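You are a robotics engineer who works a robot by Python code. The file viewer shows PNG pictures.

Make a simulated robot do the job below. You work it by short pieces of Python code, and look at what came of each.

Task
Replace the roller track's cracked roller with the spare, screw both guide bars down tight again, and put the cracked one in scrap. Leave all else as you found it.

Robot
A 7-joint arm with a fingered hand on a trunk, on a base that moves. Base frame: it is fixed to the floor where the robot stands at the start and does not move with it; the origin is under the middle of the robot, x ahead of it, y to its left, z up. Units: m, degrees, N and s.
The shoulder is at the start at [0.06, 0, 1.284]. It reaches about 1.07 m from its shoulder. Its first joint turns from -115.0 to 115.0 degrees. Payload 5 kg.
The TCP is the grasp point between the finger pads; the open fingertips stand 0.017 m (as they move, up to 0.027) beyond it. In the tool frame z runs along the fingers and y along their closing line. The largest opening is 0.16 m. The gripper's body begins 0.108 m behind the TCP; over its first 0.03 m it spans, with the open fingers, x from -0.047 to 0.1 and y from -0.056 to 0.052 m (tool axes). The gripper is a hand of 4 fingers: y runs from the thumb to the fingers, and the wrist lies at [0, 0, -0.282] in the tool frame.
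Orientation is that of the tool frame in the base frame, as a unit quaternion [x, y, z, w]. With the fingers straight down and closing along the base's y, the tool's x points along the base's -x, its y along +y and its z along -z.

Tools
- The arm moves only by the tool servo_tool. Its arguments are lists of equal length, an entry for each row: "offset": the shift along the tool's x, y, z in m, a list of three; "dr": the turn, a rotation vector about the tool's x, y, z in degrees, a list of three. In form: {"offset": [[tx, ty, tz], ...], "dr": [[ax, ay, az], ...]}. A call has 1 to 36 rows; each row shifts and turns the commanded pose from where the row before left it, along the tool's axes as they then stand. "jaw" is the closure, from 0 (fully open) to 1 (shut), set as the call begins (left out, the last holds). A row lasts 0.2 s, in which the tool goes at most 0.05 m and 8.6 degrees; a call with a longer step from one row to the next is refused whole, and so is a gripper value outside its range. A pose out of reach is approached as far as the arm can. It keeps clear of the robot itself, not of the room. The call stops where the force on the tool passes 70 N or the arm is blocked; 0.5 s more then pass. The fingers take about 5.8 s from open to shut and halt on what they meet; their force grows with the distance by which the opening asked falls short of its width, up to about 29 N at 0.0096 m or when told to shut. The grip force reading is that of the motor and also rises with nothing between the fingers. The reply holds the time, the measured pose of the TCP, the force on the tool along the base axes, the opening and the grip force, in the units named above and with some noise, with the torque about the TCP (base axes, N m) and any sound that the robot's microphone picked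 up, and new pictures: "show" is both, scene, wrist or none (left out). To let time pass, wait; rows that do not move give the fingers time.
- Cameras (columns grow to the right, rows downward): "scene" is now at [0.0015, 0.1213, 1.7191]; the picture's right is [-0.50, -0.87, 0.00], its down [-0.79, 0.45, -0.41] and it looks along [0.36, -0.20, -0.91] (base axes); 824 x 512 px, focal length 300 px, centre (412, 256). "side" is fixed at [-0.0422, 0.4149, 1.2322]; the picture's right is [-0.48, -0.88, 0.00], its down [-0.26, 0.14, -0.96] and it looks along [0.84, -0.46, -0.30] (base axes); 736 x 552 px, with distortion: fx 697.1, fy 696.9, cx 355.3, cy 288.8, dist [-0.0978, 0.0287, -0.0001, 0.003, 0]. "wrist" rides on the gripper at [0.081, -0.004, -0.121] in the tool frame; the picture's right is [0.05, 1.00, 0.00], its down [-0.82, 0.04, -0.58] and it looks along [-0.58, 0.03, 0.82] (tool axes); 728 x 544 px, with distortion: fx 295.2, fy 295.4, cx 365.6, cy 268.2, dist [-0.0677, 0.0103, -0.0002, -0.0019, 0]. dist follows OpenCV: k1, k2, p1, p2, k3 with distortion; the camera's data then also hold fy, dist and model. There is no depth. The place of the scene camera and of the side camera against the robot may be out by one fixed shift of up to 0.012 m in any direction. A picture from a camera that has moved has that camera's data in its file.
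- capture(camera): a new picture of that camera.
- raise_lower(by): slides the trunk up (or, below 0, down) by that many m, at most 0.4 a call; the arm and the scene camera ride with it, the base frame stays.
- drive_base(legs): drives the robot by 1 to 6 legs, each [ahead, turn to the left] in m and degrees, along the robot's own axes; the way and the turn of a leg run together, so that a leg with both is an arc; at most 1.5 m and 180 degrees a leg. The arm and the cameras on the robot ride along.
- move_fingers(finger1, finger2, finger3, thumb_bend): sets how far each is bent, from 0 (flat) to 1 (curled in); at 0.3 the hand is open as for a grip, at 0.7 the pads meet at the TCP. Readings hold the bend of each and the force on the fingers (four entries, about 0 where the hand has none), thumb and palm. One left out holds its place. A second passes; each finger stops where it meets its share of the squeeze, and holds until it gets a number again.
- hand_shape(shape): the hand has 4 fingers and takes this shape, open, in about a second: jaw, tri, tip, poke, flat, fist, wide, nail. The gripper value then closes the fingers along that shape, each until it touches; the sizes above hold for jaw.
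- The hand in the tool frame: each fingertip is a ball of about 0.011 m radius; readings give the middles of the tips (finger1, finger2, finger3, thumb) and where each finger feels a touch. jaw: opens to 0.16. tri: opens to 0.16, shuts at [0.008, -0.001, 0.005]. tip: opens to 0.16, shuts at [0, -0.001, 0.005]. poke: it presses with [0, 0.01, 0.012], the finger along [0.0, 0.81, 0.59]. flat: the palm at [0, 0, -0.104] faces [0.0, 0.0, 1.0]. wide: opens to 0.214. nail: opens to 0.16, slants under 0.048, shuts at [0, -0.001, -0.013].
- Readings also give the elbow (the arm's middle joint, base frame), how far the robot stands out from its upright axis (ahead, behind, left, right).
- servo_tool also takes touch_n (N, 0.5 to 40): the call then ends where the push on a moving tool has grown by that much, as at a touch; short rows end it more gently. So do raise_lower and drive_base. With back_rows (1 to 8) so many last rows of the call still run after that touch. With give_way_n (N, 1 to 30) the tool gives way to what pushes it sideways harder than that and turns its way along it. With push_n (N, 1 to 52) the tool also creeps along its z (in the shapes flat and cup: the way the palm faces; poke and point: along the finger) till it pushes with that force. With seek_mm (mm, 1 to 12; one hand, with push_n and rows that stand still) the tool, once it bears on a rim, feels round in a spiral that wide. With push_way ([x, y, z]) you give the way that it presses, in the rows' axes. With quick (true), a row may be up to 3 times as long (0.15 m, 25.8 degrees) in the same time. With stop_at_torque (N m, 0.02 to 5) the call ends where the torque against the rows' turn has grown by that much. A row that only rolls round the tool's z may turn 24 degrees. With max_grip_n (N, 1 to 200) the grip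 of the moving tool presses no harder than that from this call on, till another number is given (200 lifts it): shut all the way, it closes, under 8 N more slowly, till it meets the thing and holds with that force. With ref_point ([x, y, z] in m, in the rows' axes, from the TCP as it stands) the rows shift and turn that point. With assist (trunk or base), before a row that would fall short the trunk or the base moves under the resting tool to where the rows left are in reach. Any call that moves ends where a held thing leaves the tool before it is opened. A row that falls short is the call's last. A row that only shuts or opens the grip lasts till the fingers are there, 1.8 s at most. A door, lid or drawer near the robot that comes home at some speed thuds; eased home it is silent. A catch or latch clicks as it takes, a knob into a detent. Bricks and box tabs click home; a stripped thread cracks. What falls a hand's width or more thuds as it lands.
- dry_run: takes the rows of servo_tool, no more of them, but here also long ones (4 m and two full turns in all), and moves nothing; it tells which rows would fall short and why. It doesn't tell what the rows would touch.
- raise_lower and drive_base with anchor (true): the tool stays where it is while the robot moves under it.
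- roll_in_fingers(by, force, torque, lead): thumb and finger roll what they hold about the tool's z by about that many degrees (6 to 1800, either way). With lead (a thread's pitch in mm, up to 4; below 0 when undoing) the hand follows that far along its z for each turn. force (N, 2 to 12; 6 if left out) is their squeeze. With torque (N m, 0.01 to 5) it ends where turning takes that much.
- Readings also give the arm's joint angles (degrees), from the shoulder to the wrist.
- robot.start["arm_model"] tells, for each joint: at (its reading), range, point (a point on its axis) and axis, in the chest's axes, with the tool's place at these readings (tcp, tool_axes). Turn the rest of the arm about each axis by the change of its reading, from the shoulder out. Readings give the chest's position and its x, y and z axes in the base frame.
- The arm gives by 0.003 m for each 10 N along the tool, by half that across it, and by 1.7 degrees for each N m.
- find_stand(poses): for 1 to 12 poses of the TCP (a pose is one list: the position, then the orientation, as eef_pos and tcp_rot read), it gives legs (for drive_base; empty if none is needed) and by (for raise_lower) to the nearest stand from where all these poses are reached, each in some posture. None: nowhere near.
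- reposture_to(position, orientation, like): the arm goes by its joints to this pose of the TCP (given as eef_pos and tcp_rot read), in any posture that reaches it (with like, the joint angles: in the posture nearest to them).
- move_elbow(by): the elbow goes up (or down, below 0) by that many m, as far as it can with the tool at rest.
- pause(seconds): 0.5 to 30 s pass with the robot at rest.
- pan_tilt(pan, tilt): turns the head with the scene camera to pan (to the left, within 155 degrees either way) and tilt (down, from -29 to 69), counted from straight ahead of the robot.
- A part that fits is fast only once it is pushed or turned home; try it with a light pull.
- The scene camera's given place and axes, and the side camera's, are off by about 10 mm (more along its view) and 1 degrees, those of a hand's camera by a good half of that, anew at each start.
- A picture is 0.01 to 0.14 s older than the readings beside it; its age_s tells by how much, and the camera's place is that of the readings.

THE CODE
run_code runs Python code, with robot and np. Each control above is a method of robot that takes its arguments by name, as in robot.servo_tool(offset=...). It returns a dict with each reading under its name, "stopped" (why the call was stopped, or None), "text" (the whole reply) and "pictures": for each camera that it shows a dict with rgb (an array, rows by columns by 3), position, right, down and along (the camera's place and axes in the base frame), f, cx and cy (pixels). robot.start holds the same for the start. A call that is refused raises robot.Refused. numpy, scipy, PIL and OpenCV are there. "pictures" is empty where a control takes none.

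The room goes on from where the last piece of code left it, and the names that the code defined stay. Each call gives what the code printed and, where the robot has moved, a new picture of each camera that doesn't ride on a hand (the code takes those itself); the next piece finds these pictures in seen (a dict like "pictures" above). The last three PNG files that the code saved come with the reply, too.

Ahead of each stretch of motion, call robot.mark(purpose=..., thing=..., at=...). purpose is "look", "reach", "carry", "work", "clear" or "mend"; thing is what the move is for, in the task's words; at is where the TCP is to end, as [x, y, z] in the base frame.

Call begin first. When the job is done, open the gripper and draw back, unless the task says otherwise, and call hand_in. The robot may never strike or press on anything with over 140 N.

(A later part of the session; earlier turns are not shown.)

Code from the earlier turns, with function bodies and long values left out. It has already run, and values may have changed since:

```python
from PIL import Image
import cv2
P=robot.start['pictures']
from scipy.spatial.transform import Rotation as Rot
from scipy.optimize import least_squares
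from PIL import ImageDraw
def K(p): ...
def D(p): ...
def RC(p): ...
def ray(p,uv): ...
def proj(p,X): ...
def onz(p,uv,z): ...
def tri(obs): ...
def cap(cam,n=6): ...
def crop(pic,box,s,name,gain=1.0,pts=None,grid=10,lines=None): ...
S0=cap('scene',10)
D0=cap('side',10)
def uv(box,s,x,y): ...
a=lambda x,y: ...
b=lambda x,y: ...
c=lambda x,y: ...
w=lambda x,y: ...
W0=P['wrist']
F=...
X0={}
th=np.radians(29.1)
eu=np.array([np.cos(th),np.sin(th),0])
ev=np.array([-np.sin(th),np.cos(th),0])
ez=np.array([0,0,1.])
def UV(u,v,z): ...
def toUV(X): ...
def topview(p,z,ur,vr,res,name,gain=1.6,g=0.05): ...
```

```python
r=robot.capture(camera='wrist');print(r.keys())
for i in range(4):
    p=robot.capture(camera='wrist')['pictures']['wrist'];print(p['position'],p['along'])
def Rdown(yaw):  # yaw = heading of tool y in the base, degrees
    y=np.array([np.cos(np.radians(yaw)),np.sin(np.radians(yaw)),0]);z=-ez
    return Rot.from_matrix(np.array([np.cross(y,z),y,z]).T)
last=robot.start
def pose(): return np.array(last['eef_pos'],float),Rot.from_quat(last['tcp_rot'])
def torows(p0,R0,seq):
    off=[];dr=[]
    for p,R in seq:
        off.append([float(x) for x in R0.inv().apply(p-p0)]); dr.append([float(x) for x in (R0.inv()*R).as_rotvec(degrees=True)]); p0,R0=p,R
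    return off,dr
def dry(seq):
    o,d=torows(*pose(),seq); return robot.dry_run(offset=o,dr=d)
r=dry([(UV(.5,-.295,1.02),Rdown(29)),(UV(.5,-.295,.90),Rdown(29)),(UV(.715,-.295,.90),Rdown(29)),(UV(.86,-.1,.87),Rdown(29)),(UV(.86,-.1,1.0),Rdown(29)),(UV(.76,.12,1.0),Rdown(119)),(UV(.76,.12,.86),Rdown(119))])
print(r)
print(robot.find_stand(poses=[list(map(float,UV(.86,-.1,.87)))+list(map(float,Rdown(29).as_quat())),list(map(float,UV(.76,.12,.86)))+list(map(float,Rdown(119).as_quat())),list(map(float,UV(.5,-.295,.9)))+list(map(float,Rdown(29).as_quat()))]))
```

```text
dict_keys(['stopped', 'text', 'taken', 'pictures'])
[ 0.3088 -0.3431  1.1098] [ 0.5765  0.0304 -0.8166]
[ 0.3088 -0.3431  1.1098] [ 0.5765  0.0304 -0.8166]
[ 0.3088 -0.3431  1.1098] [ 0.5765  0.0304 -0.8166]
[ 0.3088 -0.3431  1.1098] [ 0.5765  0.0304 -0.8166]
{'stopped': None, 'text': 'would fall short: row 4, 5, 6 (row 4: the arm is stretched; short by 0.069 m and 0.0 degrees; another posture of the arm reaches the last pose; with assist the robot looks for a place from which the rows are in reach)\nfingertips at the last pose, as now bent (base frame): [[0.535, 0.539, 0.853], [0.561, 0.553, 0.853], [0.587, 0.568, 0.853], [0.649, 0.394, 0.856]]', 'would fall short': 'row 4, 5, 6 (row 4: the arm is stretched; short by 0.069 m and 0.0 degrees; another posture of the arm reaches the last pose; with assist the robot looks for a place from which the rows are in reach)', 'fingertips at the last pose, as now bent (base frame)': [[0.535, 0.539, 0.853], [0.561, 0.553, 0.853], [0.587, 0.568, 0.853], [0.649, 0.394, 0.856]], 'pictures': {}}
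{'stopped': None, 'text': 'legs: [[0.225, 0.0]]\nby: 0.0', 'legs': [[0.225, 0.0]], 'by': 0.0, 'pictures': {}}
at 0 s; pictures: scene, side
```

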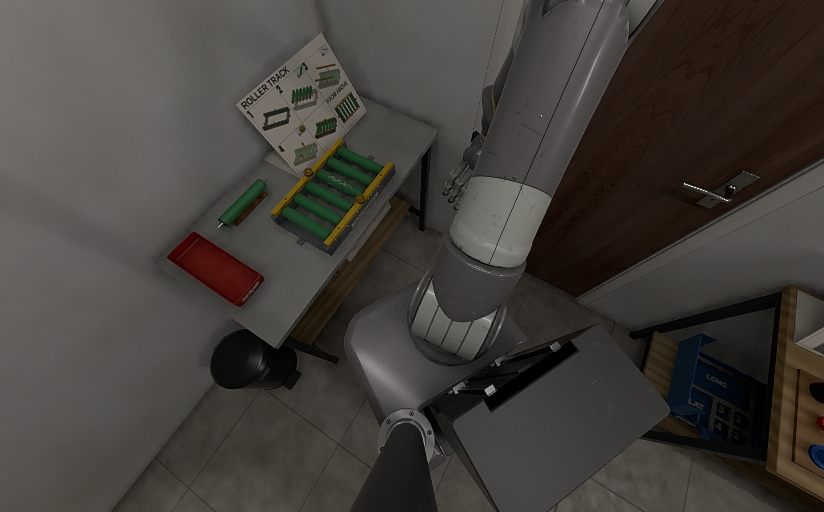

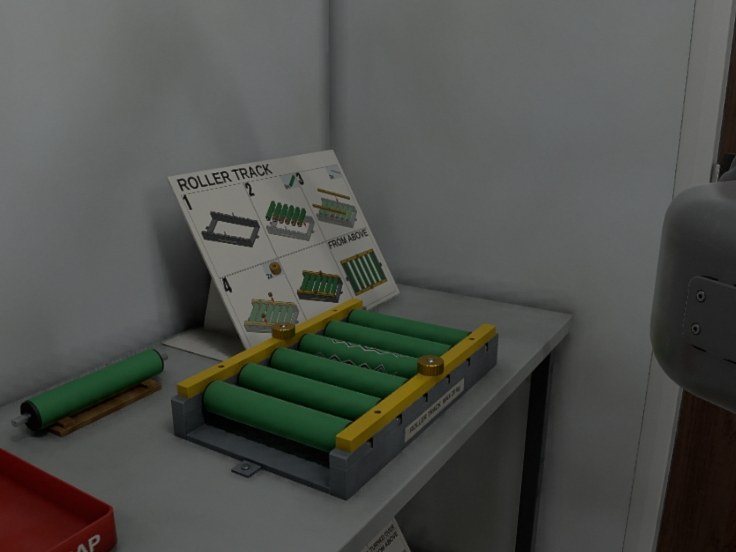

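```python
for z in [0.05,0.15,0.25,0.35]:
    print(z,[toUV(onz(S0,q,z))[:2].round(3).tolist() for q in [(344,340),(350,320),(365,306),(420,279),(352,368)]])
for z in [0.05,0.15,0.25,0.35]:
    print('w',z,[toUV(onz(W0,w(*q),z))[:2].round(3).tolist() for q in [(800,0),(860,105),(930,143),(1030,150),(1150,108),(1270,0)]])
print('legs',toUV(onz(S0,(335,362),0)),toUV(onz(S0,(423,230),0)),toUV(onz(W0,w(1162,195),0)),toUV(onz(W0,w(676,412),0)))
X,e=tri([(S0,(410,204)),(W0,w(690,505))]);print('shelf',toUV(X),e)
X,e=tri([(S0,(218.5,227.3)),(D0,(13.5,421.8))]);print('spareL',toUV(X),e)
X,e=tri([(S0,(265.7,178.3)),(D0,(166,356))]);print('spareR',toUV(X),e)
```

```text
0.05 [[0.506, 0.081], [0.542, -0.024], [0.516, -0.132], [0.331, -0.434], [0.385, 0.175]]
0.15 [[0.479, 0.083], [0.513, -0.016], [0.488, -0.118], [0.315, -0.402], [0.365, 0.171]]
0.25 [[0.452, 0.084], [0.484, -0.008], [0.461, -0.104], [0.298, -0.369], [0.346, 0.167]]
0.35 [[0.426, 0.086], [0.455, -0.0], [0.434, -0.09], [0.282, -0.337], [0.326, 0.162]]
w 0.05 [[0.001, -0.293], [0.154, -0.261], [0.246, -0.18], [0.32, -0.039], [0.34, 0.145], [0.275, 0.324]]
w 0.15 [[0.011, -0.308], [0.149, -0.279], [0.232, -0.205], [0.299, -0.078], [0.317, 0.089], [0.258, 0.251]]
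w 0.25 [[0.02, -0.322], [0.144, -0.297], [0.219, -0.231], [0.279, -0.116], [0.295, 0.033], [0.242, 0.178]]
w 0.35 [[0.03, -0.337], [0.139, -0.314], [0.205, -0.256], [0.258, -0.155], [0.273, -0.023], [0.226, 0.105]]
legs [0.4914 0.1997 0.    ] [ 0.4945 -0.7529  0.    ] [0.4905 0.1796 0.    ] [ 0.4814 -0.7602 -0.    ]
shelf [ 0.6144 -0.7917  0.1489] [0.0057, 0.0057]
spareL [0.8485 0.0152 0.8685] [0.0009, 0.0009]
spareR [ 0.8494 -0.2135  0.8691] [0.0036, 0.0036]
at 0 s; pictures: none, as the robot has not moved
```

```python
W0=cap('wrist',6); W0['tcp']=pose()
robot.mark(purpose='reach',thing='roller track',at=[0.50,-0.338,0.985])
last=robot.drive_base(legs=[[0.11,0]]);print(last['text'])
W1=cap('wrist',6);W1['tcp']=pose();S1=cap('scene',10)
crop(W1,(0,0,728,544),2,'a.png',1.4,grid=50)
print(W1['position'],S1['position'])
```

```text
t: 1.7
eef_pos: [0.4982, -0.3388, 0.9846]
tcp_rot: [0.0, 1.0, 0.0, 0.0]
wrist_force: [1.1, 0.2, -0.2]
moment: [-0.02, -0.03, -0.01]
finger_gap: 0.1601
grasp_force: 0.1
shape: jaw
bend: [0.3, 0.3, 0.3, 0.3]
finger forces: [0.0, 0.1, 0.0, 0.0, 0.0, 0.0]
fingertips: [[0.0302, 0.0906, 0.0068], [0.0007, 0.09, 0.0072], [-0.0297, 0.0893, 0.0068], [0.0001, -0.092, 0.0035]]
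joint angles: [56.0, 33.2, 11.8, 117.6, -21.9, 35.3, -134.0]
elbow: [0.3138, -0.1997, 1.586]
trunk travel left (down, up): [-0.893, 0.097]
robot x, y, heading: [0.1118, 0.0027, 0.1]
stands out: [0.455, 0.302, 0.345, 0.447]
chest position: [0.1104, -0.0009, 1.2847]
chest axes: [[1.0, 0.0, 0.0002], [0.0, 1.0, 0.0001], [-0.0002, -0.0001, 1.0]]
head pan, tilt: [-29.8, 65.8]
[ 0.4188 -0.3433  1.1075] [0.1109 0.1213 1.7191]
at 2 s; pictures: scene, side, a.png
```

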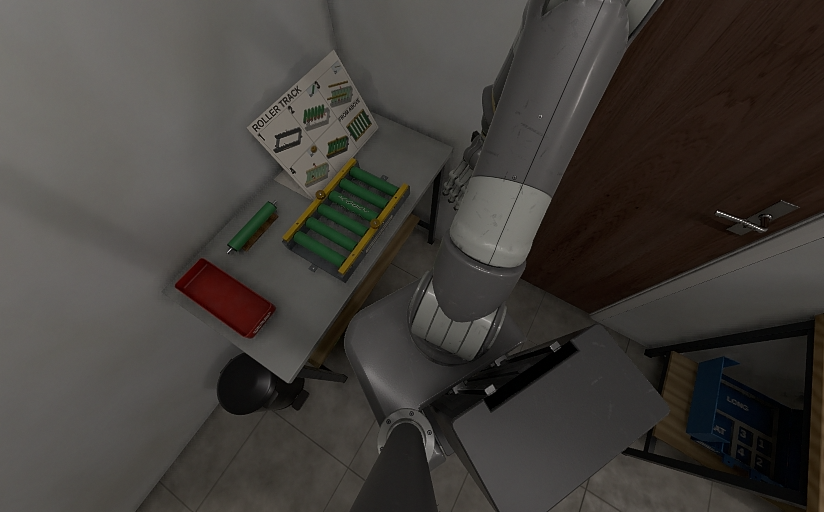

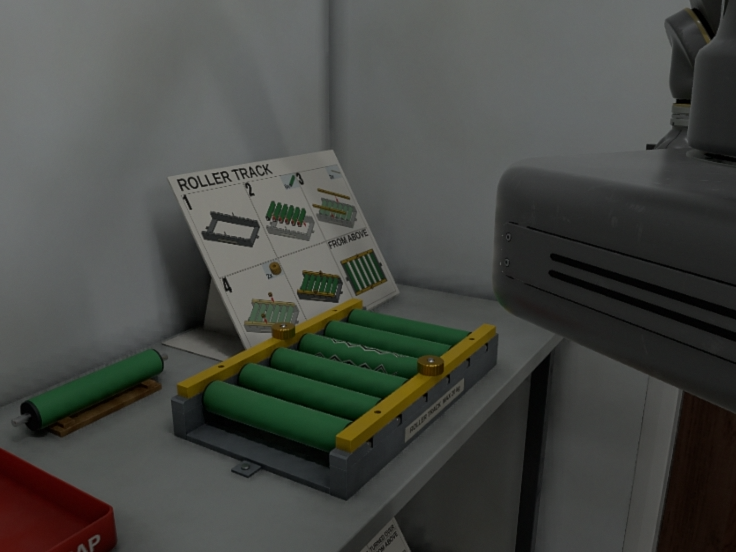

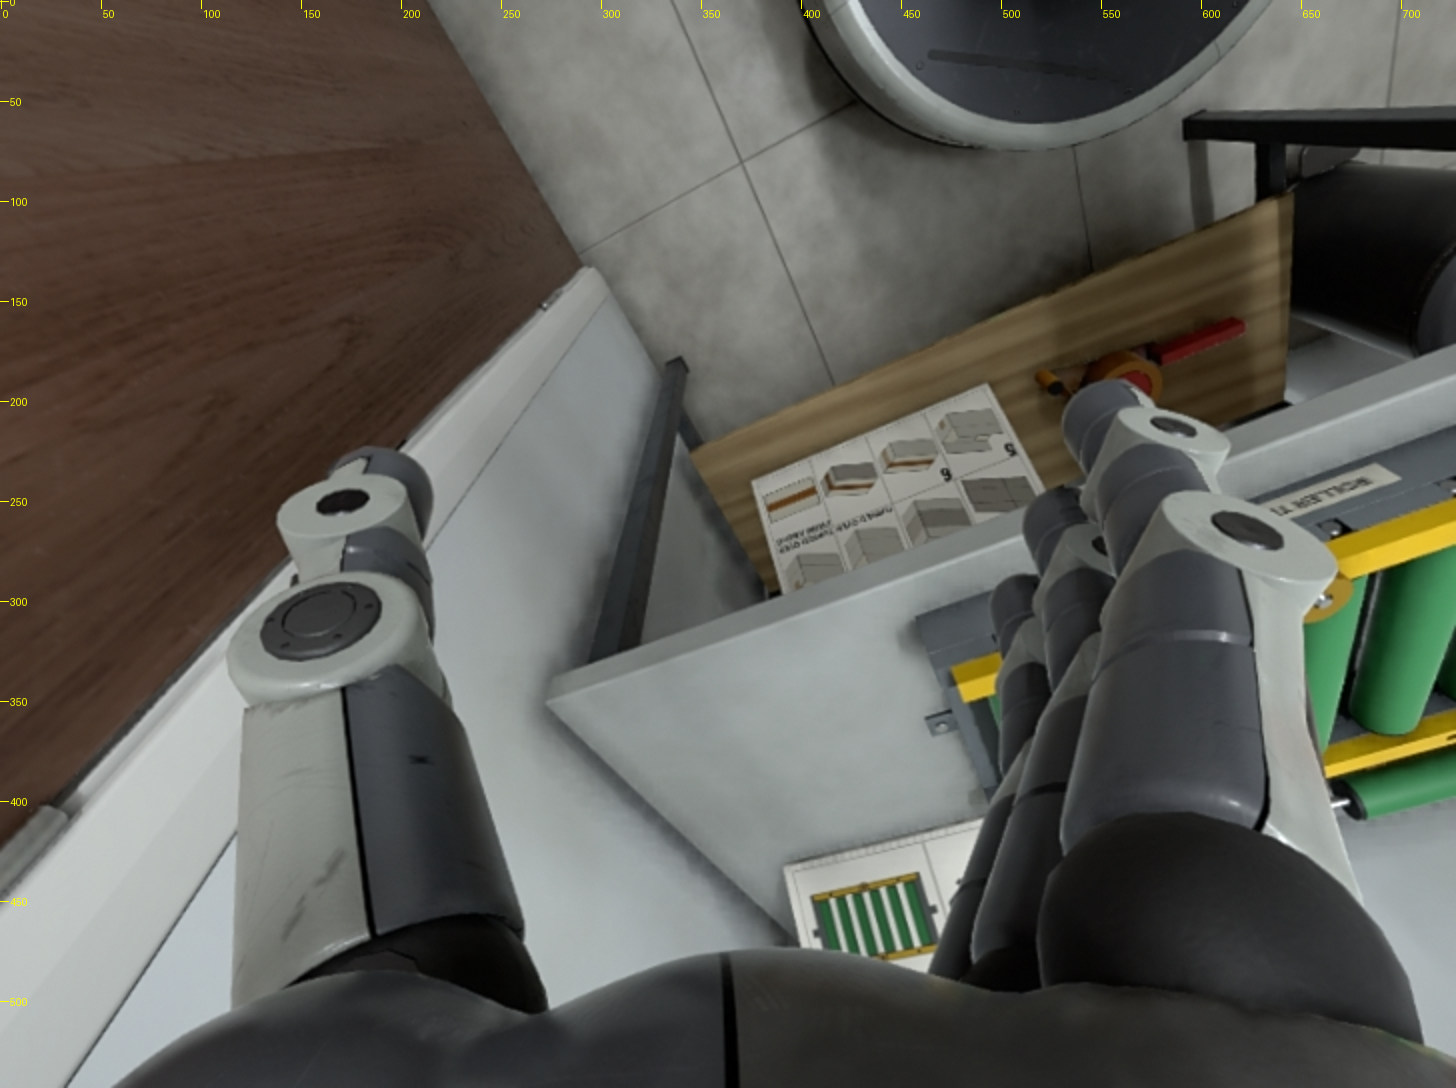

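```python
AM=robot.start['arm_model']
def FK(q):
    p=np.array(AM['tcp'],float);R=Rot.from_matrix(np.array(AM['tool_axes']).T)
    for i in range(6,-1,-1):
        ax=np.array(AM['axis'][i]);ax=ax/np.linalg.norm(ax);r=Rot.from_rotvec(ax*np.radians(q[i]-AM['at'][i]));o=np.array(AM['point'][i])
        p=o+r.apply(p-o);R=r*R
    return p,R
def yawof(R): y=R.apply([0,1,0]); return np.degrees(np.arctan2(y[1],y[0]))
CH=np.array([0.110,0.0,1.284])
cmd=[FK(last['joint angles'])[0]+CH,Rdown(90)]
LOG=[]
def rep(r,tag=''):
    global last
    last=r;LOG.append((tag,{k:v for k,v in r.items() if k!='pictures'},(cmd[0].copy(),cmd[1])))
    p,R=pose();f=FK(r['joint angles'])[0]+CH
    print(tag,'t',r['t'],'| stopped:',r['stopped'],'\n  uvz',toUV(p),'fk',toUV(f),'cmd',toUV(cmd[0]),'yaw %.2f'%yawof(R),'zax',toUV(R.apply([0,0,1]))[:2],
      '\n  F(uvz)',toUV(r['wrist_force']).round(1),'M',toUV(r['moment']).round(2),'gap',r['finger_gap'],'grip',r['grasp_force'],r['finger forces'],'trunk',r['trunk travel left (down, up)'][1],'q',r['joint angles'])
    std={'stopped','text','t','eef_pos','tcp_rot','wrist_force','moment','finger_gap','grasp_force','shape','bend','finger forces','fingertips','joint angles','elbow','trunk travel left (down, up)','robot x, y, heading','stands out','chest position','chest axes','head pan, tilt','pictures'}
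    ex={k:v for k,v in r.items() if k not in std}
    print('  tips',r['fingertips'],ex if ex else '')
    return r
def plan(way,vmax=0.04,wmax=7.5,rnd=0.03,nmin=1):
    # way: list of (pos,Rot); rounded corners, eased speed
    pts=[(cmd[0],cmd[1])]+[(np.array(p,float),R) for p,R in way]
    L=[max(np.linalg.norm(b[0]-a[0])/vmax,np.degrees((a[1].inv()*b[1]).magnitude())/wmax,1e-6) for a,b in zip(pts[:-1],pts[1:])]
    S=np.concatenate([[0],np.cumsum(L)])
    def at(s):
        s=min(max(s,0),S[-1]);i=min(np.searchsorted(S,s,side='right')-1,len(L)-1);t=(s-S[i])/L[i];a,b=pts[i],pts[i+1]
        return a[0]+(b[0]-a[0])*t,a[1]*Rot.from_rotvec((a[1].inv()*b[1]).as_rotvec()*t)
    def sm(s):
        for i in range(1,len(S)-1):
            h=min(rnd/vmax,L[i-1]*.5,L[i]*.5)
            if abs(s-S[i])<h:
                t=(s-S[i]+h)/(2*h);A,B,C=at(S[i]-h),pts[i],at(S[i]+h)
                rv=(1-t)**2*(B[1].inv()*A[1]).as_rotvec()+t*t*(B[1].inv()*C[1]).as_rotvec()
                return (1-t)**2*A[0]+2*t*(1-t)*B[0]+t*t*C[0],B[1]*Rot.from_rotvec(rv)
        return at(s)
    n=max(nmin,1)
    while True:
        wt=np.array([min(1,(i+1)/2.5,(n-i)/2.5) for i in range(n)])
        if wt.sum()>=S[-1]: break
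        n+=1
    return [sm(s) for s in np.cumsum(wt)/wt.sum()*S[-1]]
def run(seq,tag='',still=0,**kw):
    seq=list(seq)+[seq[-1]]*still
    while seq:
        part,seq=seq[:36],seq[36:]
        o,d=torows(cmd[0],cmd[1],part)
        r=robot.servo_tool(offset=o,dr=d,**kw)
        cmd[0],cmd[1]=np.array(part[-1][0]),part[-1][1]
        rep(r,tag)
        if r['stopped']: print('!!!',r['text']);break
    return r
def go(way,tag='',vmax=0.04,wmax=7.5,rnd=0.03,nmin=1,**kw): return run(plan(way,vmax,wmax,rnd,nmin),tag,**kw)
def jw(g): return float(np.clip(1-g/0.16,0,1))
def wpic(n=6):
    p=cap('wrist',n);p['tcp']=pose();p['cmd']=(cmd[0].copy(),cmd[1]);p['q']=last['joint angles'];p['tips']=np.array(last['fingertips']);return p
robot.mark(purpose='reach',thing='near guide bar nut',at=[float(x) for x in UV(.5,-.295,.91)])
rep(robot.hand_shape(shape='tip'),'tip')
go([(UV(.46,-.36,1.02),Rdown(60))],'way',jaw=jw(0.10))
W2=wpic();crop(W2,(0,0,728,544),2,'a.png',1.4,grid=50)
D2=cap('side');S2=cap('scene')
```

```text
tip t 2.6 | stopped: None 
  uvz [ 0.2709 -0.5384  0.9845] fk [ 0.2716 -0.5374  0.9854] cmd [ 0.2706 -0.5376  0.9853] yaw 90.00 zax [0. 0.] 
  F(uvz) [ 0.9  0.3 -0.2] M [-0.02 -0.01 -0.04] gap 0.1601 grip 0.1 [0.1, 0.0, 0.0, 0.0, 0.1, 0.0] trunk 0.097 q [56.0, 33.2, 11.9, 117.6, -21.9, 35.3, -134.0]
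  tips [[0.03, 0.117, -0.0087], [0.0007, 0.09, 0.0072], [-0.0303, 0.1163, -0.0077], [0.0002, -0.093, 0.0046]] 
way t 5.0 | stopped: None 
  uvz [ 0.4607 -0.3592  1.0198] fk [ 0.4604 -0.3609  1.0207] cmd [ 0.46 -0.36  1.02] yaw 60.20 zax [ 0.0014 -0.0014] 
  F(uvz) [-0.9 -0.1 -0.1] M [0.02 0.01 0.  ] gap 0.0998 grip 0.1 [0.0, 0.0, 0.1, 0.0, 0.1, 0.1] trunk 0.097 q [19.4, 23.3, 7.5, 127.2, -14.8, 34.4, -76.1]
  tips [[0.0311, 0.124, -0.0136], [-0.0003, 0.0596, 0.006], [-0.0301, 0.1231, -0.0141], [0.0008, -0.0634, 0.0036]] {"joints allow a turn about the tool's z of": [360.0, -130.0]}
at 5 s; pictures: scene, side, a.png
```

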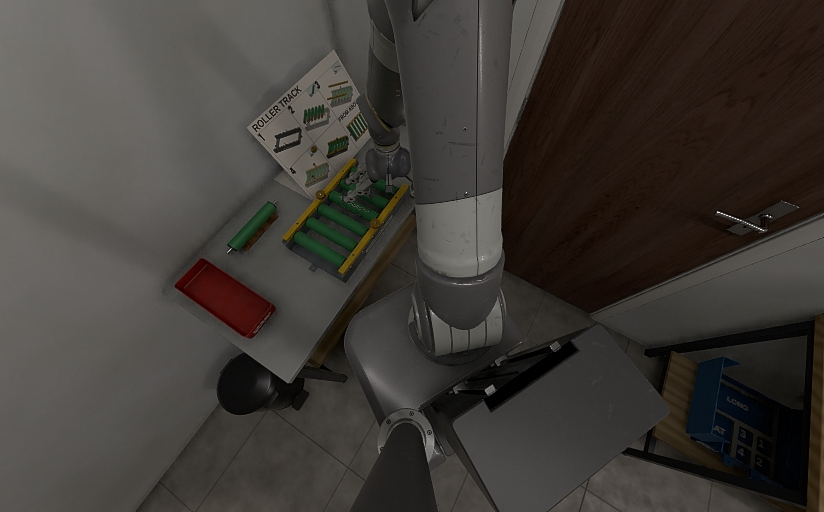

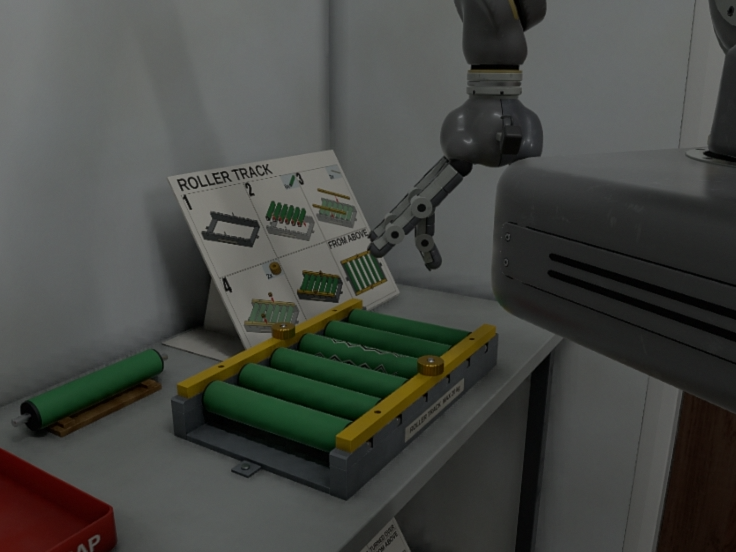

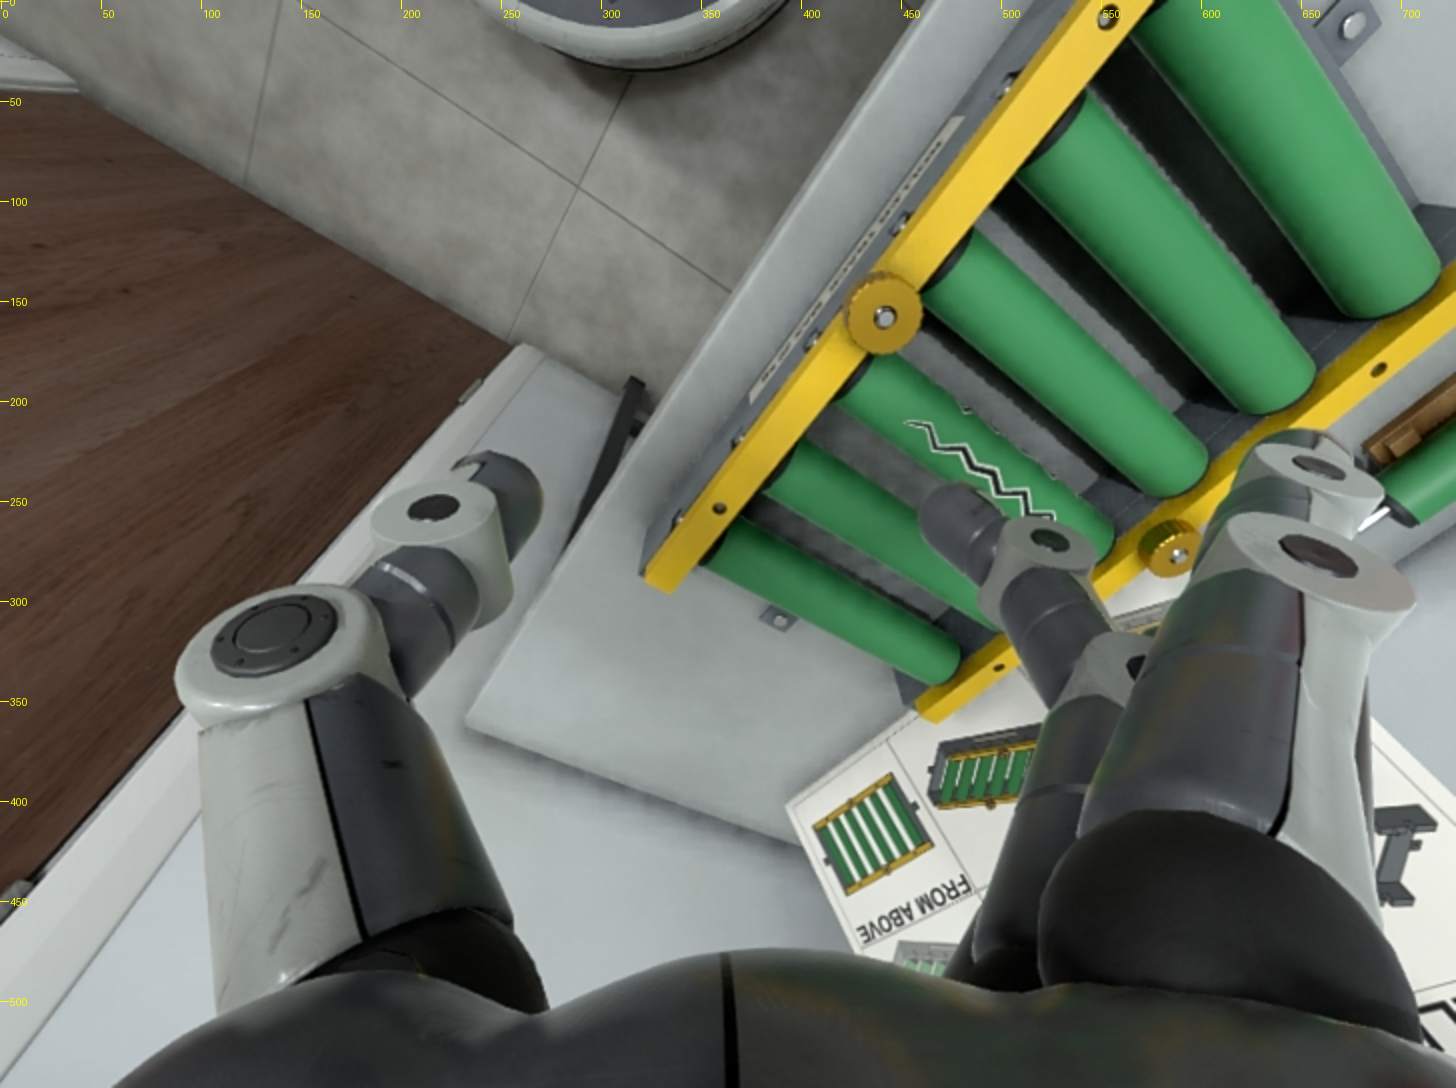

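```python
def tiles(items,name,h=24,s=8,gain=1.5,cols=4):
    ims=[]
    for it in items:
        p,(u,v),lab=it[:3];iu,iv=int(round(u)),int(round(v))
        crop(p,(iu-h,iv-h,iu+h,iv+h),s,'/tmp/t.jpg.bmp',gain,pts=[(u,v)],grid=10,lines=it[3] if len(it)>3 else None)
        im=Image.open('/tmp/t.jpg.bmp').copy();ImageDraw.Draw(im).text((40,im.height-14),'%s (%.1f,%.1f)'%(lab,u,v),fill=(0,255,255));ims.append(im)
    n=len(ims);wd=ims[0].width;out=Image.new('RGB',(wd*min(cols,n),wd*(-(-n//cols))))
    for i,im in enumerate(ims): out.paste(im,(wd*(i%cols),wd*(i//cols)))
    out.save(name)
O2={'nutN':w(884,317),'nutF':w(1178,555),'hNL':w(1108,17),'hNR':w(719,508),'hFL':w(1379,370),'hFR':w(999,667),'bolt':w(1354,25),'boltR':w(780,621),'tabcornerR':w(467,722),'sheetBR':w(786,804),'barN_Rf':w(643,578),'barN_Rb':w(671,593)}
tiles([(W2,v,k) for k,v in O2.items()],'a.png',gain=1.3)
```

```text
at 5 s; pictures: a.png
```

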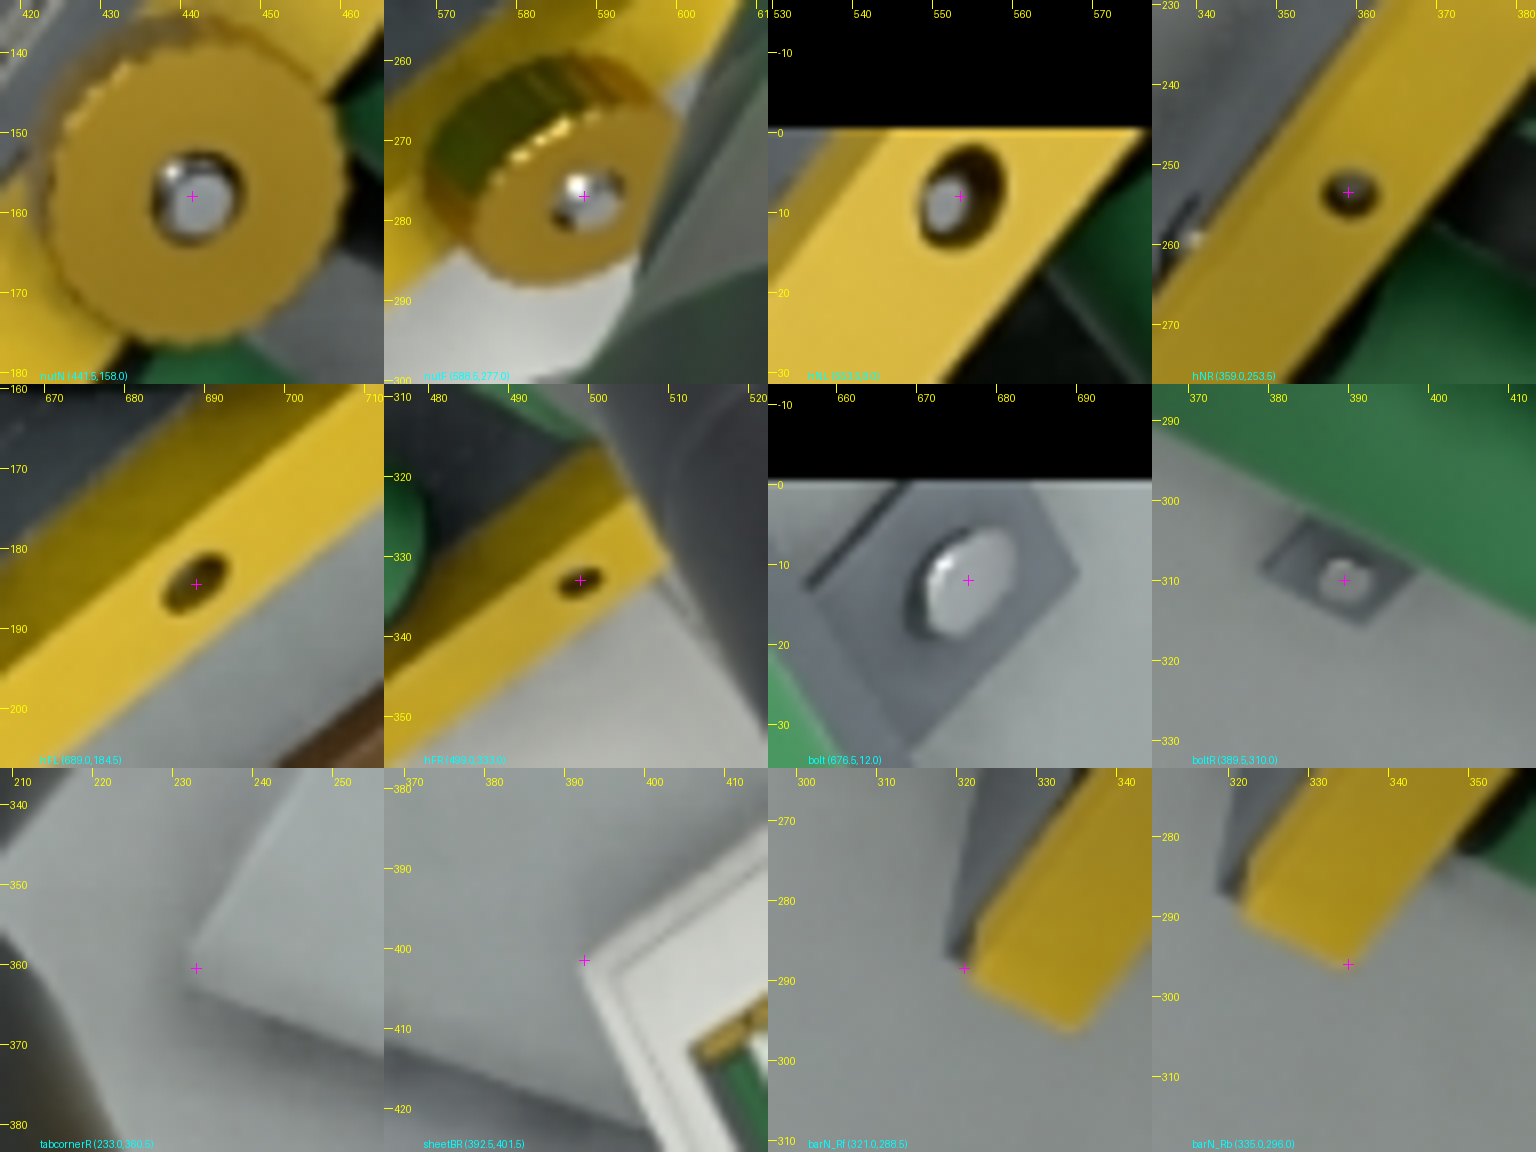

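```python
O2.update({'nutN':(442.2,158.2),'nutF':(588.8,277.6),'hNL':(553.8,8.0),'hNR':(359.2,253.8),'hFL':(688.9,184.5),'hFR':(499,333.2),'bolt':(676.9,12.2),'tabcornerR':(231.5,360.5),'sheetBR':(391.5,402),'barN_Rf':(321.3,290.3),'barN_Rb':(335.3,297)})
Rc0=Rot.from_matrix(Rdown(90).as_matrix().T@RC(P['wrist'])); tc0=np.array([0.081,-0.004,-0.121])
for p in [W0,W1,W2]: print(p['tcp'][1].inv().apply(p['position']-p['tcp'][0]))
W0['cmd']=(np.array([0.3885,-0.3382,0.9854]),Rdown(90));W1['cmd']=(np.array([0.4980,-0.3382,0.9853]),Rdown(90))
def mk(p,pos,R):
    q=dict(p);M=R.as_matrix();q['position']=pos;q['right'],q['down'],q['along']=M[:,0],M[:,1],M[:,2];return q
def sphere(p,C,r):
    d=C-p['position'];L=np.linalg.norm(d);d/=L;a1=np.cross(d,[0.3,0.5,0.8]);a1/=np.linalg.norm(a1);a2=np.cross(d,a1)
    t=np.linspace(0,2*np.pi,40);rr=r*np.sqrt(1-(r/L)**2)
    return proj(p,C-d*r*r/L+rr*(np.outer(np.cos(t),a1)+np.outer(np.sin(t),a2)))
W0['tips']=np.array([[0.03,0.091,0.006],[0,0.091,0.006],[-0.03,0.091,0.006],[0,-0.093,0.004]])
W2['tips'][1]=[0,0.0605,0.006];W2['tips'][3]=[0,-0.063,0.004]
its=[]
for p,ks in [(W0,[0,1,2,3]),(W2,[1,3])]:
    q=mk(p,tc0,Rc0)
    for k in ks: its.append((q,proj(q,p['tips'][k])[0],str(k),[sphere(q,p['tips'][k],0.011)]))
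for k in [0,1]:
    C=W2['cmd'][0]+W2['tcp'][1].apply(W2['tips'][k]);its.append((D2,proj(D2,C)[0],'side',[sphere(D2,C,0.011)]))
tiles(its,'a.png',h=38,s=5,gain=1.7)
```

```text
[ 0.0811 -0.0047 -0.1246]
[ 0.0794 -0.0045 -0.1229]
[ 0.0789 -0.0057 -0.1237]
at 5 s; pictures: a.png
```

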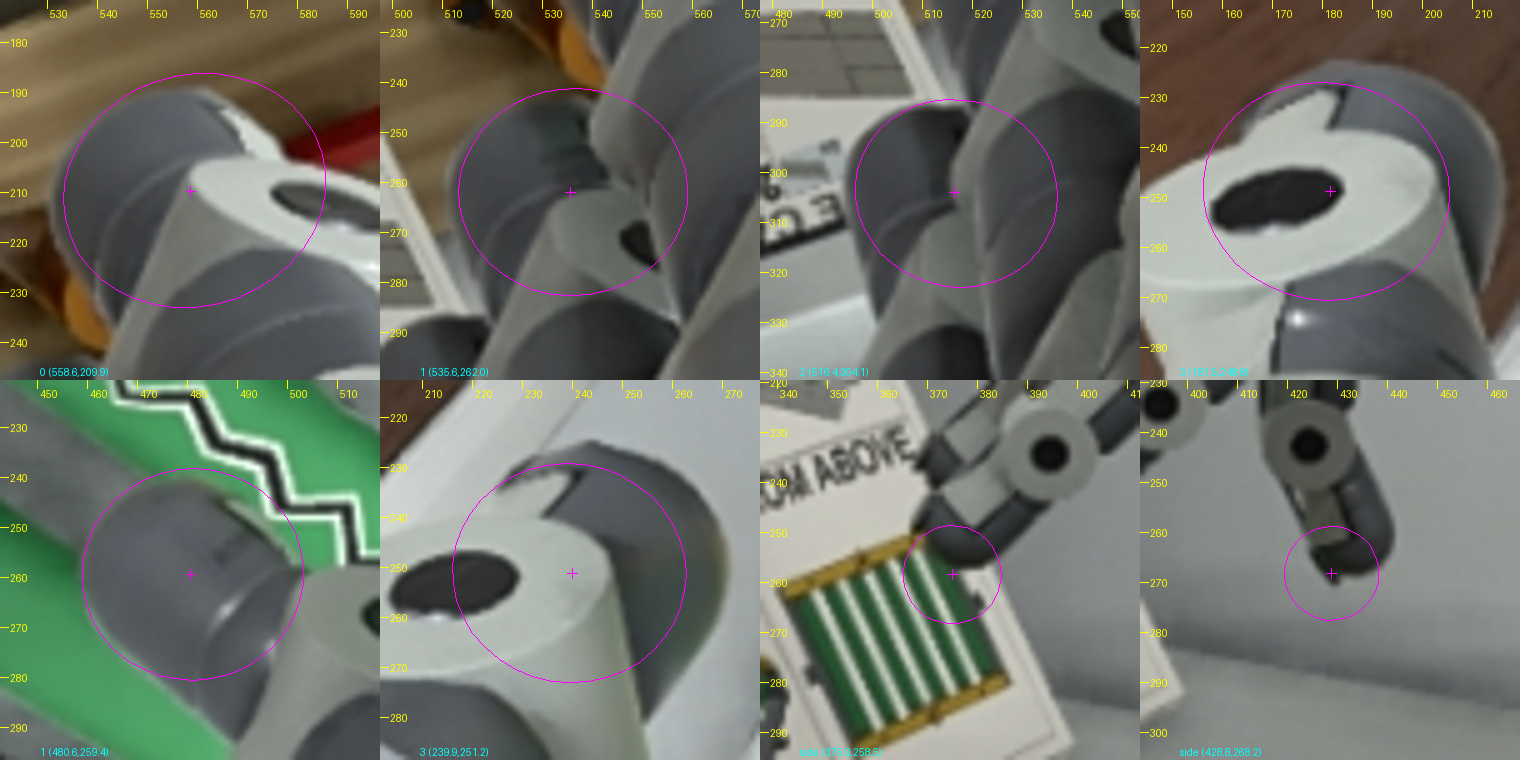

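```python
tc0=np.array([0.080,-0.0047,-0.123])
OD={k:v[1] for k,v in F.items()};OS={k:v[0] for k,v in F.items()}
OD['barN_Rb']=c(987,200);OD['sheetBR']=(399.3,293.2);OS['sheetBR']=(366.5,111)
O0={'hNL':w(1408,651),'tabcornerR':w(564,784),'boltR':w(908,801),'sheetBR':w(771,911),'hFL':w(1351,820),'barN_Rb':w(916,802)}
O1={'tabcornerR':w(547,703),'boltR':w(941,725),'sheetBR':w(783,865),'barN_Rb':w(963,703),'nutN':w(1324,601)}
WV=[(W0,O0,1.5),(W1,O1,1.5),(W2,O2,0.5)]
TIPO=[(np.array([0,0.0605,0.006]),(480,261),2.),(np.array([0,-0.063,0.004]),(244,250.5),2.),(np.array([0,-0.093,0.004]),(187,248),2.5),(np.array([0,0.091,0.006]),(533,263),2.5),(np.array([0.03,0.091,0.006]),(556,212.5),2.5),(np.array([-0.03,0.091,0.006]),(514.5,305),2.5)]
SIDEO=[(W2['cmd'][0]+W2['tcp'][1].apply(W2['tips'][1]),(430,260),1.5)]
def BA(verbose=True):
    global PT,TC,RCAM,SIDE,SCN,WP,scd
    names=sorted(set(OD)|set(OS)|{k for _,o,_ in WV for k in o})
    init=[];nm=[]
    for k in names:
        ob=[(p,o[k]) for p,o,_ in WV if k in o]+[(p,o[k]) for p,o in [(D0,OD),(S0,OS)] if k in o]
        if len(ob)>1: nm.append(k);init.append(tri(ob)[0])
    nv=len(WV)
    def unpack(x):
        tc=tc0+x[0:3];Rc=Rot.from_rotvec(x[3:6])*Rc0
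        sd=mk(D0,D0['position']+x[6:9],Rot.from_rotvec(x[9:12])*Rot.from_matrix(RC(D0)))
        sc=mk(S0,S0['position']+x[12:15],Rot.from_rotvec(x[15:18])*Rot.from_matrix(RC(S0)))
        ws=[]
        for i,(p,o,s) in enumerate(WV):
            e=x[18+6*i:24+6*i];R=Rot.from_rotvec(e[3:])*p['tcp'][1];t=(p['cmd'][0]*2+p['tcp'][0])/3+e[:3]
            ws.append(mk(p,t+R.apply(tc),R*Rc))
        return tc,Rc,sd,sc,ws,dict(zip(nm,x[18+6*nv:].reshape(-1,3)))
    def res(x,show=False):
        tc,Rc,sd,sc,ws,pt=unpack(x)
        r=[x[0:3]/0.005,x[3:6]/0.01,x[6:9]/0.012,x[9:12]/0.015,x[12:15]/0.012,x[15:18]/0.015]
        for i in range(nv): r+=[x[18+6*i:21+6*i]/(0.0015 if i==0 else 0.0006),x[21+6*i:24+6*i]/0.002]
        for p,o,s in [(sd,OD,0.5),(sc,OS,0.5)]+[(q,o,s) for q,(_,o,s) in zip(ws,WV)]:
            ks=[k for k in o if k in pt];e=proj(p,[pt[k] for k in ks])-np.array([o[k] for k in ks]);r.append(e.ravel()/s)
            if show: print({k:v.round(1).tolist() for k,v in zip(ks,e) if np.abs(v).max()>0.7},'rms %.2f'%e.std())
        q=mk(W0,tc,Rc)
        for X,u_,s in TIPO:
            e=proj(q,X)[0]-u_;r.append(e/s)
            if show: print('tip',e.round(1),end=' ')
        for X,u_,s in SIDEO:
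            e=proj(sd,X)[0]-u_;r.append(e/s)
            if show: print('sidetip',e.round(1))
        hs=np.array([pt[k][2] for k in pt if k[0]=='h' or k.startswith('bar')]);r.append((hs-hs.mean())/0.0003)
        r.append([(pt['nutN'][2]-pt['nutF'][2])/0.0005])
        return np.concatenate(r)
    s=least_squares(res,np.concatenate([np.zeros(18+6*nv),np.ravel(init)]),loss='soft_l1',f_scale=2,x_scale=0.001)
    TC,RCAM,SIDE,SCN,WP,PT=unpack(s.x);scd=s.x[12:18]
    if verbose:
        res(s.x,True);sg=np.sqrt(np.diag(np.linalg.inv(s.jac.T@s.jac)))
        print('cam',TC,sg[:3],np.degrees(s.x[3:6]),'side',s.x[6:9],np.degrees(s.x[9:12]),'scene',s.x[12:15],np.degrees(s.x[15:18]))
        print(s.x[18:18+6*nv].reshape(-1,6))
        for i,k in enumerate(nm): print(k,toUV(PT[k]),sg[18+6*nv+3*i:21+6*nv+3*i])
BA()
```

```text
{} rms 0.14
{} rms 0.21
{} rms 0.33
{'tabcornerR': [1.0, 0.2], 'boltR': [-0.1, 0.8]} rms 0.40
{} rms 0.18
tip [-0.2 -0.8] tip [0.7 0.1] tip [ 0.6 -0.1] tip [0.5 0. ] tip [ 0.1 -0.1] tip [ 0.1 -0.9] sidetip [ 2.2 -1.4]
cam [ 0.0831 -0.0049 -0.1239] [0.0008 0.0008 0.0009] [ 0.2598 -0.0807 -0.2871] side [ 0.0012  0.0021 -0.0105] [0.0238 0.0824 0.0891] scene [-0.0103 -0.008   0.0028] [ 0.1311 -0.2118 -0.3001]
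[[-0.0001  0.0005  0.0001  0.0003  0.0001  0.0003]
 [ 0.0001  0.0001  0.      0.0002 -0.0004  0.0002]
 [-0.0001 -0.0004  0.0001 -0.0005  0.0005 -0.0004]]
barF_Lb [ 0.7291 -0.1191  0.8812] [0.0026 0.0022 0.0016]
barF_Lf [ 0.7125 -0.1193  0.8812] [0.0026 0.0021 0.0016]
barN_Lb [ 0.5086 -0.119   0.8812] [0.0018 0.0017 0.0016]
barN_Lf [ 0.4911 -0.1191  0.8812] [0.0017 0.0017 0.0016]
barN_Rb [ 0.5108 -0.5008  0.8812] [0.0014 0.0012 0.0015]
barN_Rf [ 0.4927 -0.5008  0.8812] [0.0014 0.0013 0.0016]
bolt [ 0.6105 -0.0973  0.8244] [0.0018 0.002  0.0018]
boltR [ 0.6123 -0.5228  0.8231] [0.0026 0.0015 0.0028]
frame_bot [ 0.4902 -0.1097  0.8192] [0.0028 0.0021 0.0027]
hFL [ 0.7212 -0.1852  0.8812] [0.0021 0.0019 0.0016]
hFR [ 0.7219 -0.4333  0.8812] [0.0023 0.0015 0.0016]
hNL [ 0.5003 -0.1856  0.8812] [0.0013 0.0013 0.0015]
hNR [ 0.5011 -0.4345  0.8812] [0.0012 0.0011 0.0016]
nutF [ 0.7212 -0.309   0.8953] [0.0021 0.0015 0.0016]
nutN [ 0.5009 -0.3098  0.8953] [0.0011 0.0009 0.0016]
sheetBR [ 0.7691 -0.7233  0.8223] [0.0041 0.0024 0.0025]
sheetTL [ 0.9177 -0.3031  1.0833] [0.0049 0.0024 0.0019]
sheetTR [ 0.918  -0.7222  1.0839] [0.0064 0.0036 0.0022]
tabcornerR [ 0.4595 -0.786   0.8191] [0.0027 0.0025 0.0023]
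at 5 s; pictures: none, as the robot has not moved
```

```python
go([(UV(.5009,-.3098,.96),Rdown(29.3)),(UV(.5009,-.3098,.93),Rdown(29.3))],'hover',jaw=jw(0.052),vmax=0.03)
W3=wpic();D3=cap('side')
def wcam(p,t=None,R=None):
    R=p['tcp'][1] if R is None else R;t=(p['cmd'][0]*2+p['tcp'][0])/3 if t is None else t
    return mk(p,t+R.apply(TC),R*RCAM)
def scam(p): q=dict(SIDE);q['rgb']=p['rgb'];return q
q=wcam(W3)
crop(W3,(0,0,728,544),2,'a.png',1.3,grid=50,pts=proj(q,[PT[k] for k in PT if (PT[k]-q['position'])@q['along']>0.05]))
crop(D3,(330,240,530,420),6,'b.png',1.7)
```

```text
hover t 6.9 | stopped: None 
  uvz [ 0.5009 -0.3108  0.9303] fk [ 0.5018 -0.3102  0.9303] cmd [ 0.5009 -0.3098  0.93  ] yaw 29.49 zax [0.0034 0.002 ] 
  F(uvz) [ 0.   0.  -0.3] M [-0.01  0.05  0.04] gap 0.052 grip 0.1 [0.1, 0.1, 0.0, 0.0, 0.0, 0.1] trunk 0.097 q [3.8, 36.1, 0.0, 125.8, -4.7, 20.8, -39.1]
  tips [[0.0311, 0.124, -0.0136], [0.0004, 0.0353, 0.0057], [-0.0301, 0.1231, -0.0141], [-0.0002, -0.0391, 0.0046]] {"joints allow a turn about the tool's z of": [290.0, -180.0]}
at 7 s; pictures: scene, side, a.png, b.png
```

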